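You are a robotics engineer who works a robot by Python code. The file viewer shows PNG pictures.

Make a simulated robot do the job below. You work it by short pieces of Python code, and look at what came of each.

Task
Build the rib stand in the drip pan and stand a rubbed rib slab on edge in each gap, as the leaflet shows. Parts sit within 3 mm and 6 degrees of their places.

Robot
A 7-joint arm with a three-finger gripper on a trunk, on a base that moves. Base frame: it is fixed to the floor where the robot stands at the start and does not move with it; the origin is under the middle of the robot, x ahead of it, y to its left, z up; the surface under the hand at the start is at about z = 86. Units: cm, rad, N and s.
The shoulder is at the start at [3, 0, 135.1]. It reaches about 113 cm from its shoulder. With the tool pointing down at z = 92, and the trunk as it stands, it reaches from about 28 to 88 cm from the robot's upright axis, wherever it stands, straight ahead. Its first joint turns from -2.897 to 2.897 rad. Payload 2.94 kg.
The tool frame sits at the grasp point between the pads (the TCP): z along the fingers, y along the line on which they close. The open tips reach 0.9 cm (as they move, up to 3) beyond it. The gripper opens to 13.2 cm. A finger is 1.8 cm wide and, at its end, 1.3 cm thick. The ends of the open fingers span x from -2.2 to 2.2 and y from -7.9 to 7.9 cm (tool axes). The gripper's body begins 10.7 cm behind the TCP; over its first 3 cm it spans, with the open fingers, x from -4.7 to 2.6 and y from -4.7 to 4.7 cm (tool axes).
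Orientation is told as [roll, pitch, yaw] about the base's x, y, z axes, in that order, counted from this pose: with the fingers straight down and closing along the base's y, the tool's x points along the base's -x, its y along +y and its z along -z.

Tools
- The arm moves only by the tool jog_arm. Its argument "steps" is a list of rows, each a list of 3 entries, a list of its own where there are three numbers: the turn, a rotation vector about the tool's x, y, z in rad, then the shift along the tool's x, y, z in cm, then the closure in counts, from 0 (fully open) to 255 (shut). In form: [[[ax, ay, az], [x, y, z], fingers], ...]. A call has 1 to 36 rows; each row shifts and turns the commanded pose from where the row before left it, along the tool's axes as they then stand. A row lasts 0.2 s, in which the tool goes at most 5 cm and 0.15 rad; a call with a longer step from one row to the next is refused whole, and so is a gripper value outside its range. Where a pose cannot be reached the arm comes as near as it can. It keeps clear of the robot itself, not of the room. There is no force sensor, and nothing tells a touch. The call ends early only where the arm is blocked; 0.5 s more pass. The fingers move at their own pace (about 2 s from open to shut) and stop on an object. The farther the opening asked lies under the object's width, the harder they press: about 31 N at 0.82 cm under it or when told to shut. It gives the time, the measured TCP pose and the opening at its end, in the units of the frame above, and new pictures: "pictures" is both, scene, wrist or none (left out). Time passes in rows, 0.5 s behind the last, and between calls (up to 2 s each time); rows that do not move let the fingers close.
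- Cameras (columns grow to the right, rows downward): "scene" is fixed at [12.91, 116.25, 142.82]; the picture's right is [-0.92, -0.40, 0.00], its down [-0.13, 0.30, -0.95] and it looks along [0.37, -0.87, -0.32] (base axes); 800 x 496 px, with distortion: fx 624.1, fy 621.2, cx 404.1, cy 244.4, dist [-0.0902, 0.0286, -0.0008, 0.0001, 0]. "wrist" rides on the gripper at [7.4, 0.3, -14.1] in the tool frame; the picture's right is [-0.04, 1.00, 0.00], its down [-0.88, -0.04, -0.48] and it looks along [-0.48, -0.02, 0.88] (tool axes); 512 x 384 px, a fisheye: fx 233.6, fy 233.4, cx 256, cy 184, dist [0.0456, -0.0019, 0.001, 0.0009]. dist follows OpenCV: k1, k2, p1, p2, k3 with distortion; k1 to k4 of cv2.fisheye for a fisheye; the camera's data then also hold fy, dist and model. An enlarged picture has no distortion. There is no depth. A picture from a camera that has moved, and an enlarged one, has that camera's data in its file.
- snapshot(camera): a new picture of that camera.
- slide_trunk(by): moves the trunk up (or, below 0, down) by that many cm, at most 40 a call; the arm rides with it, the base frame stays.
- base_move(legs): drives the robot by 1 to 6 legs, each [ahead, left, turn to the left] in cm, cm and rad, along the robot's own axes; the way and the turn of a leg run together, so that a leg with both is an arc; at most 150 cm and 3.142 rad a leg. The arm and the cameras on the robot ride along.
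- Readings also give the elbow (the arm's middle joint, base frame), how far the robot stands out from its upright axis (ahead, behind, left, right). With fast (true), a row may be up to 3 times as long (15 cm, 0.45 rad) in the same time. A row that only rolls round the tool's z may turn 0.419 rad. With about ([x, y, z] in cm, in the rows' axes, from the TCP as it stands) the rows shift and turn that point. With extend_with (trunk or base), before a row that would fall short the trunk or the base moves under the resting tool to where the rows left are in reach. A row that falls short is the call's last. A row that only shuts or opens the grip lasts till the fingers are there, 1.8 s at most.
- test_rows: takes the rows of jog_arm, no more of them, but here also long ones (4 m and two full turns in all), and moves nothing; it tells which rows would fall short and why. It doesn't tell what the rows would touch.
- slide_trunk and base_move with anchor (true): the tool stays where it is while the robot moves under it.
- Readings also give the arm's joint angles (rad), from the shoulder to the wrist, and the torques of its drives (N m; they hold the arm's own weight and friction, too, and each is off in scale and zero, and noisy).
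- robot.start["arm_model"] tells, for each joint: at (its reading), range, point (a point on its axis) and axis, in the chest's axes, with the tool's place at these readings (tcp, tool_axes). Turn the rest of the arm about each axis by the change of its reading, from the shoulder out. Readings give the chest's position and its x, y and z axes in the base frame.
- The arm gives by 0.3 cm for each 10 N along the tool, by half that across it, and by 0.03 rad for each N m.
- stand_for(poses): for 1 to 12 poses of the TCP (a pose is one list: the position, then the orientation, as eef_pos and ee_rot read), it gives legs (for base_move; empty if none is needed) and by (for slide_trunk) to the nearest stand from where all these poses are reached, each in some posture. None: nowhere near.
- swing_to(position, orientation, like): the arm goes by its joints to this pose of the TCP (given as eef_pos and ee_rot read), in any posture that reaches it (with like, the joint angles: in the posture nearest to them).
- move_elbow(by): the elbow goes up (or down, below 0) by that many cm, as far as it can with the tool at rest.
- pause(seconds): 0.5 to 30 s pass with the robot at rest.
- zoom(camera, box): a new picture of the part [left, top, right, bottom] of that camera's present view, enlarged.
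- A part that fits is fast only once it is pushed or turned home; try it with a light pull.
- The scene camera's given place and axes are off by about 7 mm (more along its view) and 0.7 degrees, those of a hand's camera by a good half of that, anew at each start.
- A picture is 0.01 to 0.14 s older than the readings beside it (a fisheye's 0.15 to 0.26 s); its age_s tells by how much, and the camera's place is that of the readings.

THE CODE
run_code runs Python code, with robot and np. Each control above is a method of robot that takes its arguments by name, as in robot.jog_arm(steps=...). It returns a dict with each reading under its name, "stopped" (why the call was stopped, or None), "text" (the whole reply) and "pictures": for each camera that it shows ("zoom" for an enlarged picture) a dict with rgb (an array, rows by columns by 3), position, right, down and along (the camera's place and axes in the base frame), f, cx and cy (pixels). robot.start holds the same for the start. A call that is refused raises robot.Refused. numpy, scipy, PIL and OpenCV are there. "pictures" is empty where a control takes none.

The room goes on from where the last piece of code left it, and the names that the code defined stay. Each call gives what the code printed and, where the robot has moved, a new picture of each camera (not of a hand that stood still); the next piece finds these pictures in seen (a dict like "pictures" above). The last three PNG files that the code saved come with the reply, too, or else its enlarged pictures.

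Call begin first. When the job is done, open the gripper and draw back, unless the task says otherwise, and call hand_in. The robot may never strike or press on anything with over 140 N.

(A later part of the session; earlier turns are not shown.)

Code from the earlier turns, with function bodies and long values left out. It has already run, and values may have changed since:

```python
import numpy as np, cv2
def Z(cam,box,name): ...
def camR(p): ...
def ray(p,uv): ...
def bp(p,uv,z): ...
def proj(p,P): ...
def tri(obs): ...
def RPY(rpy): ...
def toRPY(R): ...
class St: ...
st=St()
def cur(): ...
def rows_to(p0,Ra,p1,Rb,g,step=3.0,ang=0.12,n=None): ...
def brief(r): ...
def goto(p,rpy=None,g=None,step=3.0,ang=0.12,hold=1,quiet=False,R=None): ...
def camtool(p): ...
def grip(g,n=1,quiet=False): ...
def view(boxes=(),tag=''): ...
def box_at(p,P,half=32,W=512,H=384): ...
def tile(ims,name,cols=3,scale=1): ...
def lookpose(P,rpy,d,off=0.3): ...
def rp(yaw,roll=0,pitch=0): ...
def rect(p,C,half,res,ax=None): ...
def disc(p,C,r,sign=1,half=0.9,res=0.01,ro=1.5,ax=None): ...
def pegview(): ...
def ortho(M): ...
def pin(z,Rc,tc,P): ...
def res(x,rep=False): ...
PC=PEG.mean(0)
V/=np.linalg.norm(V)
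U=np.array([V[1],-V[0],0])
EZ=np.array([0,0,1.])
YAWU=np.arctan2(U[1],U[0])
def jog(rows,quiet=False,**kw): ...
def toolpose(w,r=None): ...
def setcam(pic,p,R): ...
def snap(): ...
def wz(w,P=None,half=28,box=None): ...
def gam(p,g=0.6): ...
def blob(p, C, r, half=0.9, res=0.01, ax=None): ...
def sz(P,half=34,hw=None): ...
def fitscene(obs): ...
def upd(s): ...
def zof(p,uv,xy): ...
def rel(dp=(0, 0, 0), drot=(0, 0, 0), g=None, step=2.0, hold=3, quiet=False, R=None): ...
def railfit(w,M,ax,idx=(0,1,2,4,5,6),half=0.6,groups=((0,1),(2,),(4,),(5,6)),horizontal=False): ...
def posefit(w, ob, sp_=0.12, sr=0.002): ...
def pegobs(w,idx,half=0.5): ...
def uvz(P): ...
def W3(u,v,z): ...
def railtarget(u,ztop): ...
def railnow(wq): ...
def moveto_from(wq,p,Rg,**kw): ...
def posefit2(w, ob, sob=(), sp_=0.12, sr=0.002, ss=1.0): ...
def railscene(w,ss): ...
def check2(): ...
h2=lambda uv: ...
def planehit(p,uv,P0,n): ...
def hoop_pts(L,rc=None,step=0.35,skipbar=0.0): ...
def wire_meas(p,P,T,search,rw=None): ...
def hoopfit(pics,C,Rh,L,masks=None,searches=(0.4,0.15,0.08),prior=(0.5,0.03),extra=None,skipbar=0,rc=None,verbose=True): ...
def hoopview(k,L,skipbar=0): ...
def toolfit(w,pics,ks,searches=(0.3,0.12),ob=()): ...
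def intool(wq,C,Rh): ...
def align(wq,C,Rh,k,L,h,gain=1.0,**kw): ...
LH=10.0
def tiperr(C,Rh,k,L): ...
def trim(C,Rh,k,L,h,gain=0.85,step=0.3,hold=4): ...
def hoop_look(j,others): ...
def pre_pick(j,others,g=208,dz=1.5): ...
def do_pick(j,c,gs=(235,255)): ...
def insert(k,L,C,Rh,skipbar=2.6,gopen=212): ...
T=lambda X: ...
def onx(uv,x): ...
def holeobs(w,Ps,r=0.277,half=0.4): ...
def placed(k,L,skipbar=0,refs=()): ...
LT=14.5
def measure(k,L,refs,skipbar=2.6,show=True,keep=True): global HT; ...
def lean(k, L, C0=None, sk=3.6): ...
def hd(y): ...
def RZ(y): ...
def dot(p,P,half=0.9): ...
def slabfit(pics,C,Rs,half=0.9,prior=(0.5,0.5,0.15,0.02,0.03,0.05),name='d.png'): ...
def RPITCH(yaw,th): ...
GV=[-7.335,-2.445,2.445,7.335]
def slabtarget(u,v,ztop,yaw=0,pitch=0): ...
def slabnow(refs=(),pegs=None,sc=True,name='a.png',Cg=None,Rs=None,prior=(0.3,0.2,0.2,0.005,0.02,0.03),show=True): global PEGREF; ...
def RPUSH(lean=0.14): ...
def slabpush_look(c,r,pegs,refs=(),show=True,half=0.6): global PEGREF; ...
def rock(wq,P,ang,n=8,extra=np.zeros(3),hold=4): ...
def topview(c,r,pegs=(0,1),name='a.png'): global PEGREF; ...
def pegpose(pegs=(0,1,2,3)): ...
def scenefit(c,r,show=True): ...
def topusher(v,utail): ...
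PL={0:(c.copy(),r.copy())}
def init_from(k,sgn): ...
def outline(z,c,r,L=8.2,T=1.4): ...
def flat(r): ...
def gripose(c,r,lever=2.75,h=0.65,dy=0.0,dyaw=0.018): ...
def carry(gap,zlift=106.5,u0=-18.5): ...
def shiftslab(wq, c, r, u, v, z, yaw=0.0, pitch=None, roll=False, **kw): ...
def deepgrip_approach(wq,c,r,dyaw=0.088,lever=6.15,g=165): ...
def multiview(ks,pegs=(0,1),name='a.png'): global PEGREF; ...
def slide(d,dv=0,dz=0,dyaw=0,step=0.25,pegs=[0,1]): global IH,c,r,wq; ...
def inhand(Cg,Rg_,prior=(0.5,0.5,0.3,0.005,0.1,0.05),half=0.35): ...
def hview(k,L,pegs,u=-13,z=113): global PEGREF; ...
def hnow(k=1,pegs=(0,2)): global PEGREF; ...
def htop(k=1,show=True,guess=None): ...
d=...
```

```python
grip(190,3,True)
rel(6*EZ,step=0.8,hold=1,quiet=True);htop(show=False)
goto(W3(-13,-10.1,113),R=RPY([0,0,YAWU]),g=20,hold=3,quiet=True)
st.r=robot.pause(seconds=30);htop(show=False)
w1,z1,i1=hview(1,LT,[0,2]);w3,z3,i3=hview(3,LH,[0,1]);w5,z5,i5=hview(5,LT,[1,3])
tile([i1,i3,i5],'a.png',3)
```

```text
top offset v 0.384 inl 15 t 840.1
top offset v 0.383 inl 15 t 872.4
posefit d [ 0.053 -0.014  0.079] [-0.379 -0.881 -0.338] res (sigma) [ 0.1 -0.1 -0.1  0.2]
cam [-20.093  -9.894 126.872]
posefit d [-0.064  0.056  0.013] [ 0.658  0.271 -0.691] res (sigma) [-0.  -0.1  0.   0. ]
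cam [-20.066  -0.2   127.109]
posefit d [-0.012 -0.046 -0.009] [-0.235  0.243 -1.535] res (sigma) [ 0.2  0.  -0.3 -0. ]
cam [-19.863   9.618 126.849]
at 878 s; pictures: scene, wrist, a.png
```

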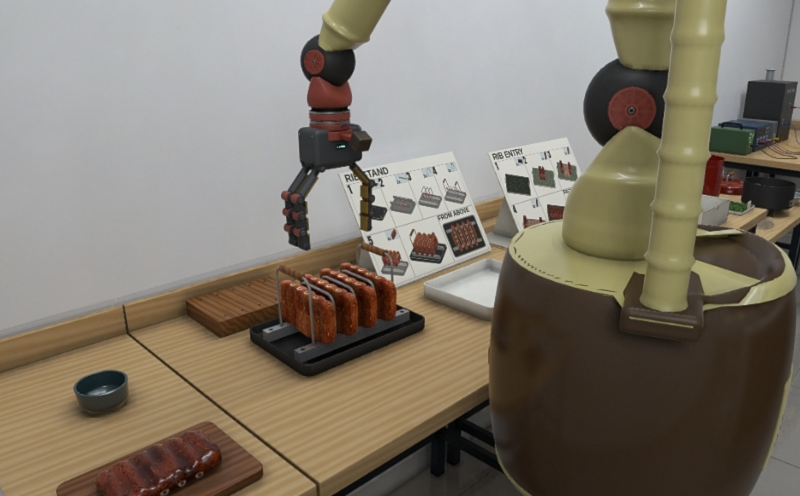

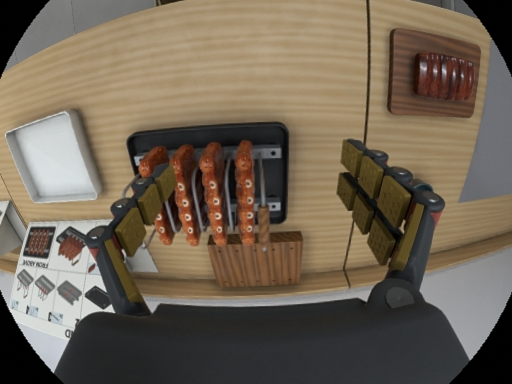

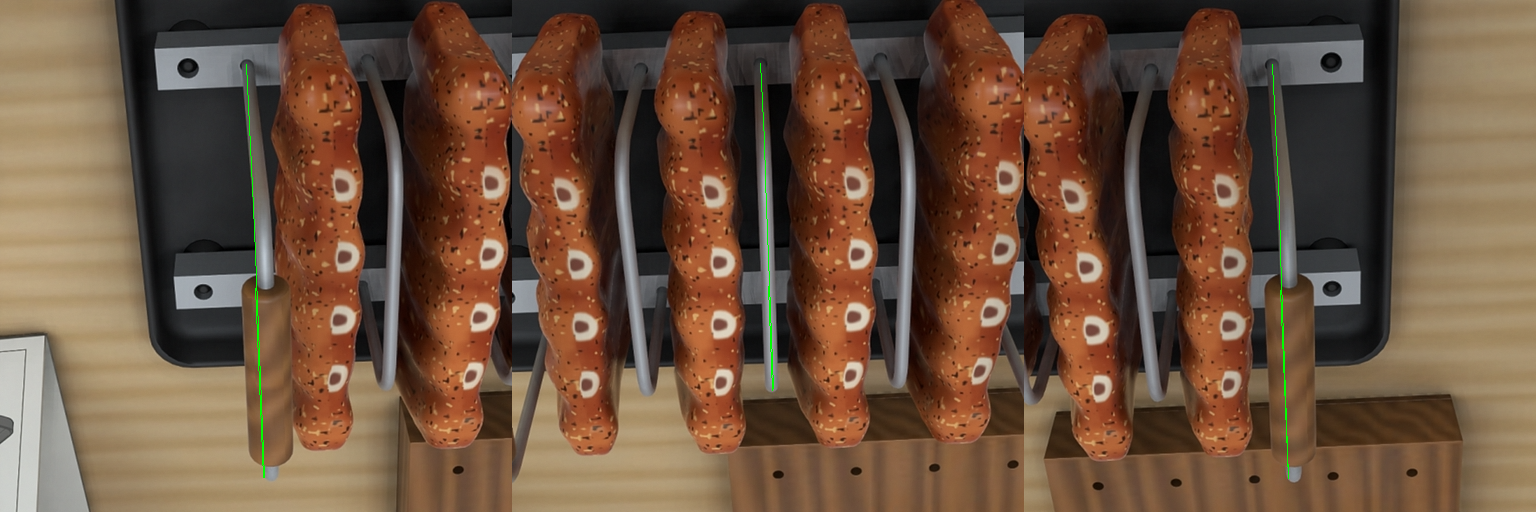

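```python
goto(W3(7.2,-0.3,117),R=RPY([0,0,YAWU]),g=0,hold=6,quiet=True)
PEGREF=[0,1,2,3];w=snap();ob=holeobs(w,[],half=0.5);wq=posefit2(w,ob) if ob else w
print('cam',uvz(wq['position']))
zt=wz(wq,W3(0,0,94),84)
zl=wz(wq,W3(0,-4.9,96),62);zr=wz(wq,W3(0,4.9,96),62)
def ortho(p,z,ur,vr,res=0.025):
    us=np.arange(ur[1],ur[0],-res);vs=np.arange(vr[1],vr[0],-res)
    UU,VV=np.meshgrid(us,vs,indexing='ij')
    P=np.r_[PC[:2],0]+UU.reshape(-1,1)*U+VV.reshape(-1,1)*V+z*EZ
    q=proj(p,P).reshape(*UU.shape,2).astype(np.float32)
    im=cv2.remap(p['rgb'],q[...,0],q[...,1],cv2.INTER_CUBIC)
    f=lambda u,v:(int(round((vr[1]-v)/res)),int(round((ur[1]-u)/res)))
    return im,f
ims=[]
for p,vr in ((zr,(-0.6,10.9)),(zl,(-10.9,0.6))):
    im,f=ortho(p,96.8,(-9.5,9.5),vr)
    for g in GV:
        cv2.rectangle(im,f(8.2,g+1.4),f(-8.2,g-1.4),(0,255,0),1)
    for vv in (-4.89,0,4.89): cv2.line(im,f(4,vv*1.02),f(-4,vv*1.02),(0,0,255),1)
    ims.append(im)
for k in range(4):
    c,r,ob=slabfit([zl if k<2 else zr],PL[k][0],flat(PL[k][1]),prior=(0.5,0.3,0.03,0.01,0.01,0.05),half=0.5)
tile(ims,'a.png',2);tile([zt],'b.png',1,1.5)
```

```text
posefit d [ 0.081 -0.102 -0.074] [-1.046  0.449 -0.61 ] res (sigma) [-0.2  0.1  0.7  0.4  0.1  0.1 -0.5 -0.5]
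cam [  0.221  -0.29  131.077]
slab [-0.11  -7.437 98.07 ] rot [  0.13    0.426 -18.745] n 4 res cm [-0.    0.01  0.    0.   -0.   -0.01 -0.   -0.  ]
slab [ 0.019 -2.423 98.07 ] rot [ 0.106  0.492 -8.236] n 4 res cm [ 0.    0.01 -0.    0.   -0.   -0.01  0.   -0.  ]
slab [-0.105  2.406 98.068] rot [0.166 0.649 2.854] n 4 res cm [ 0.    0.01  0.    0.   -0.   -0.01  0.   -0.01]
slab [-0.116  7.343 98.1  ] rot [  0.031   0.606 -29.332] n 4 res cm [ 0.    0.   -0.   -0.   -0.   -0.01  0.    0.  ]
at 882 s; pictures: scene, wrist, d.png, a.png, b.png
```

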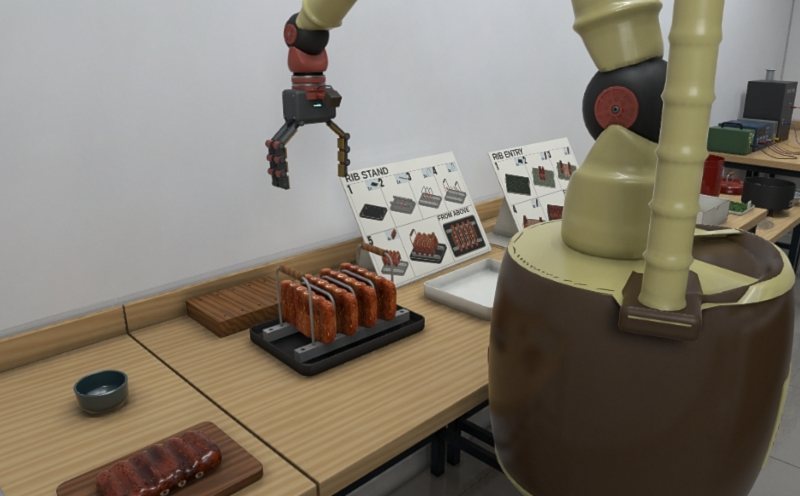

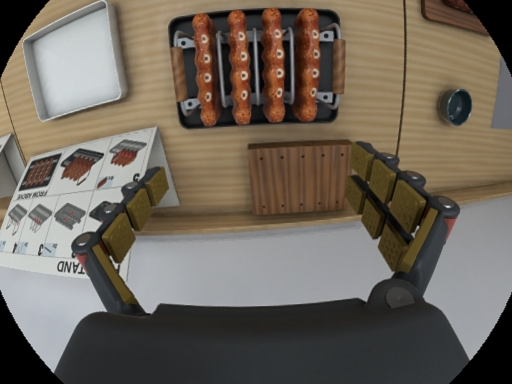

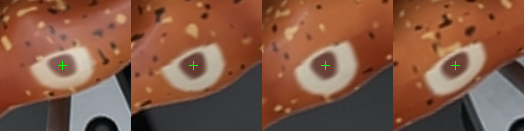

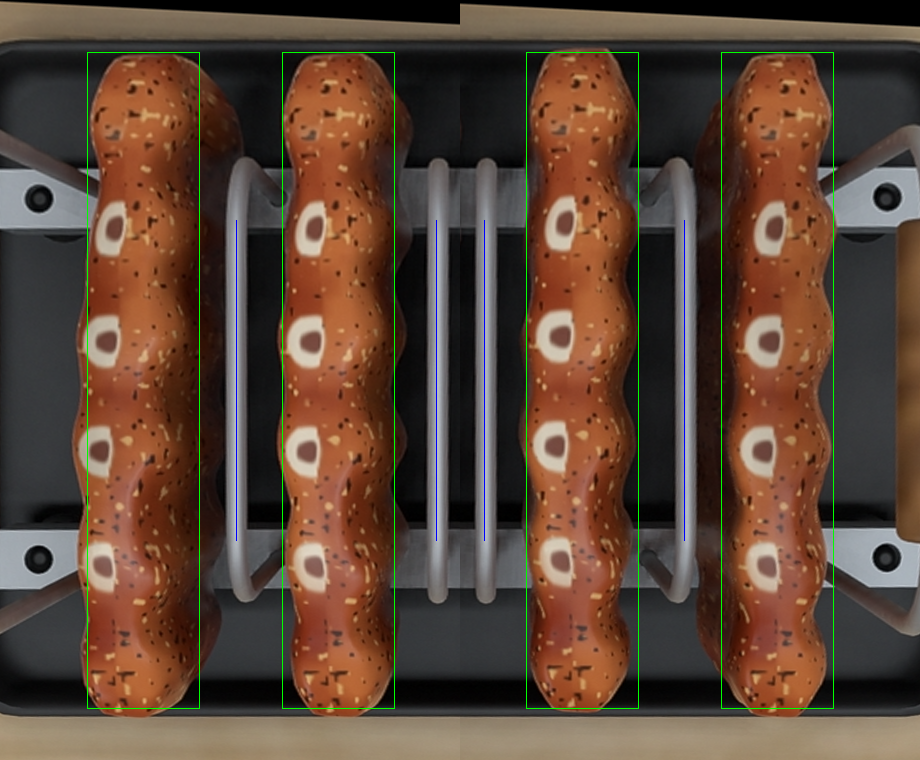

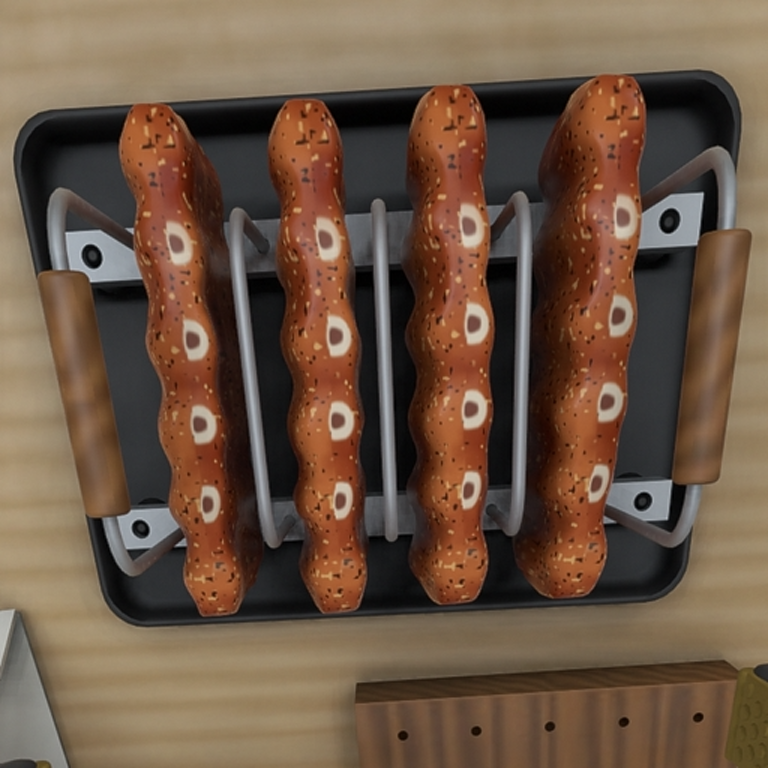

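```python
goto(W3(-17,0,122),R=RPY([0,0,YAWU]),g=0,hold=4)
st.r=robot.pause(seconds=5);htop(show=False)
s=sz(W3(0,0,95),66);tile([s],'a.png')
```

```text
t 885.2 pos [54.16, 26.03, 121.98] rot [0.0, -0.001, -0.41] w 13.21 stopped None
top offset v 0.383 inl 15 t 890.2
at 890 s; pictures: scene, wrist, a.png
```

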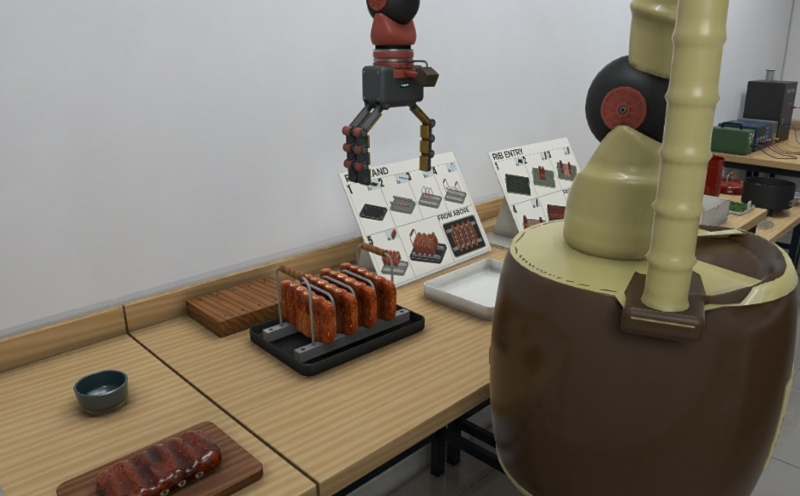

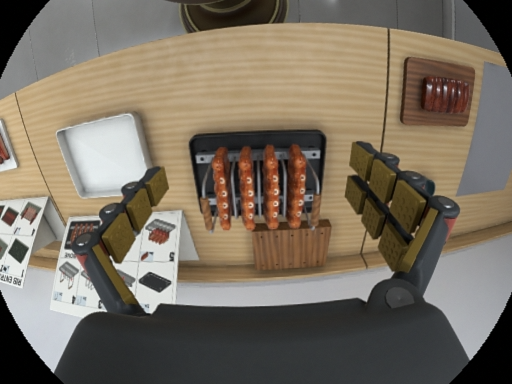

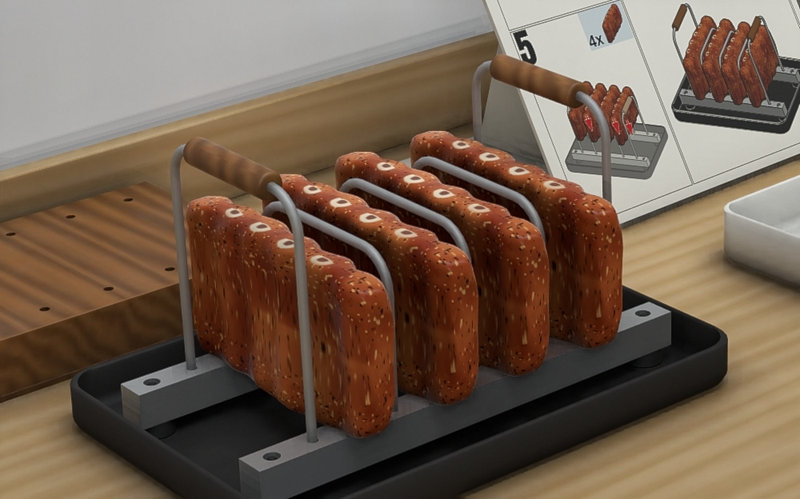

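Request:
hand_in()

```text
Handed in.
```

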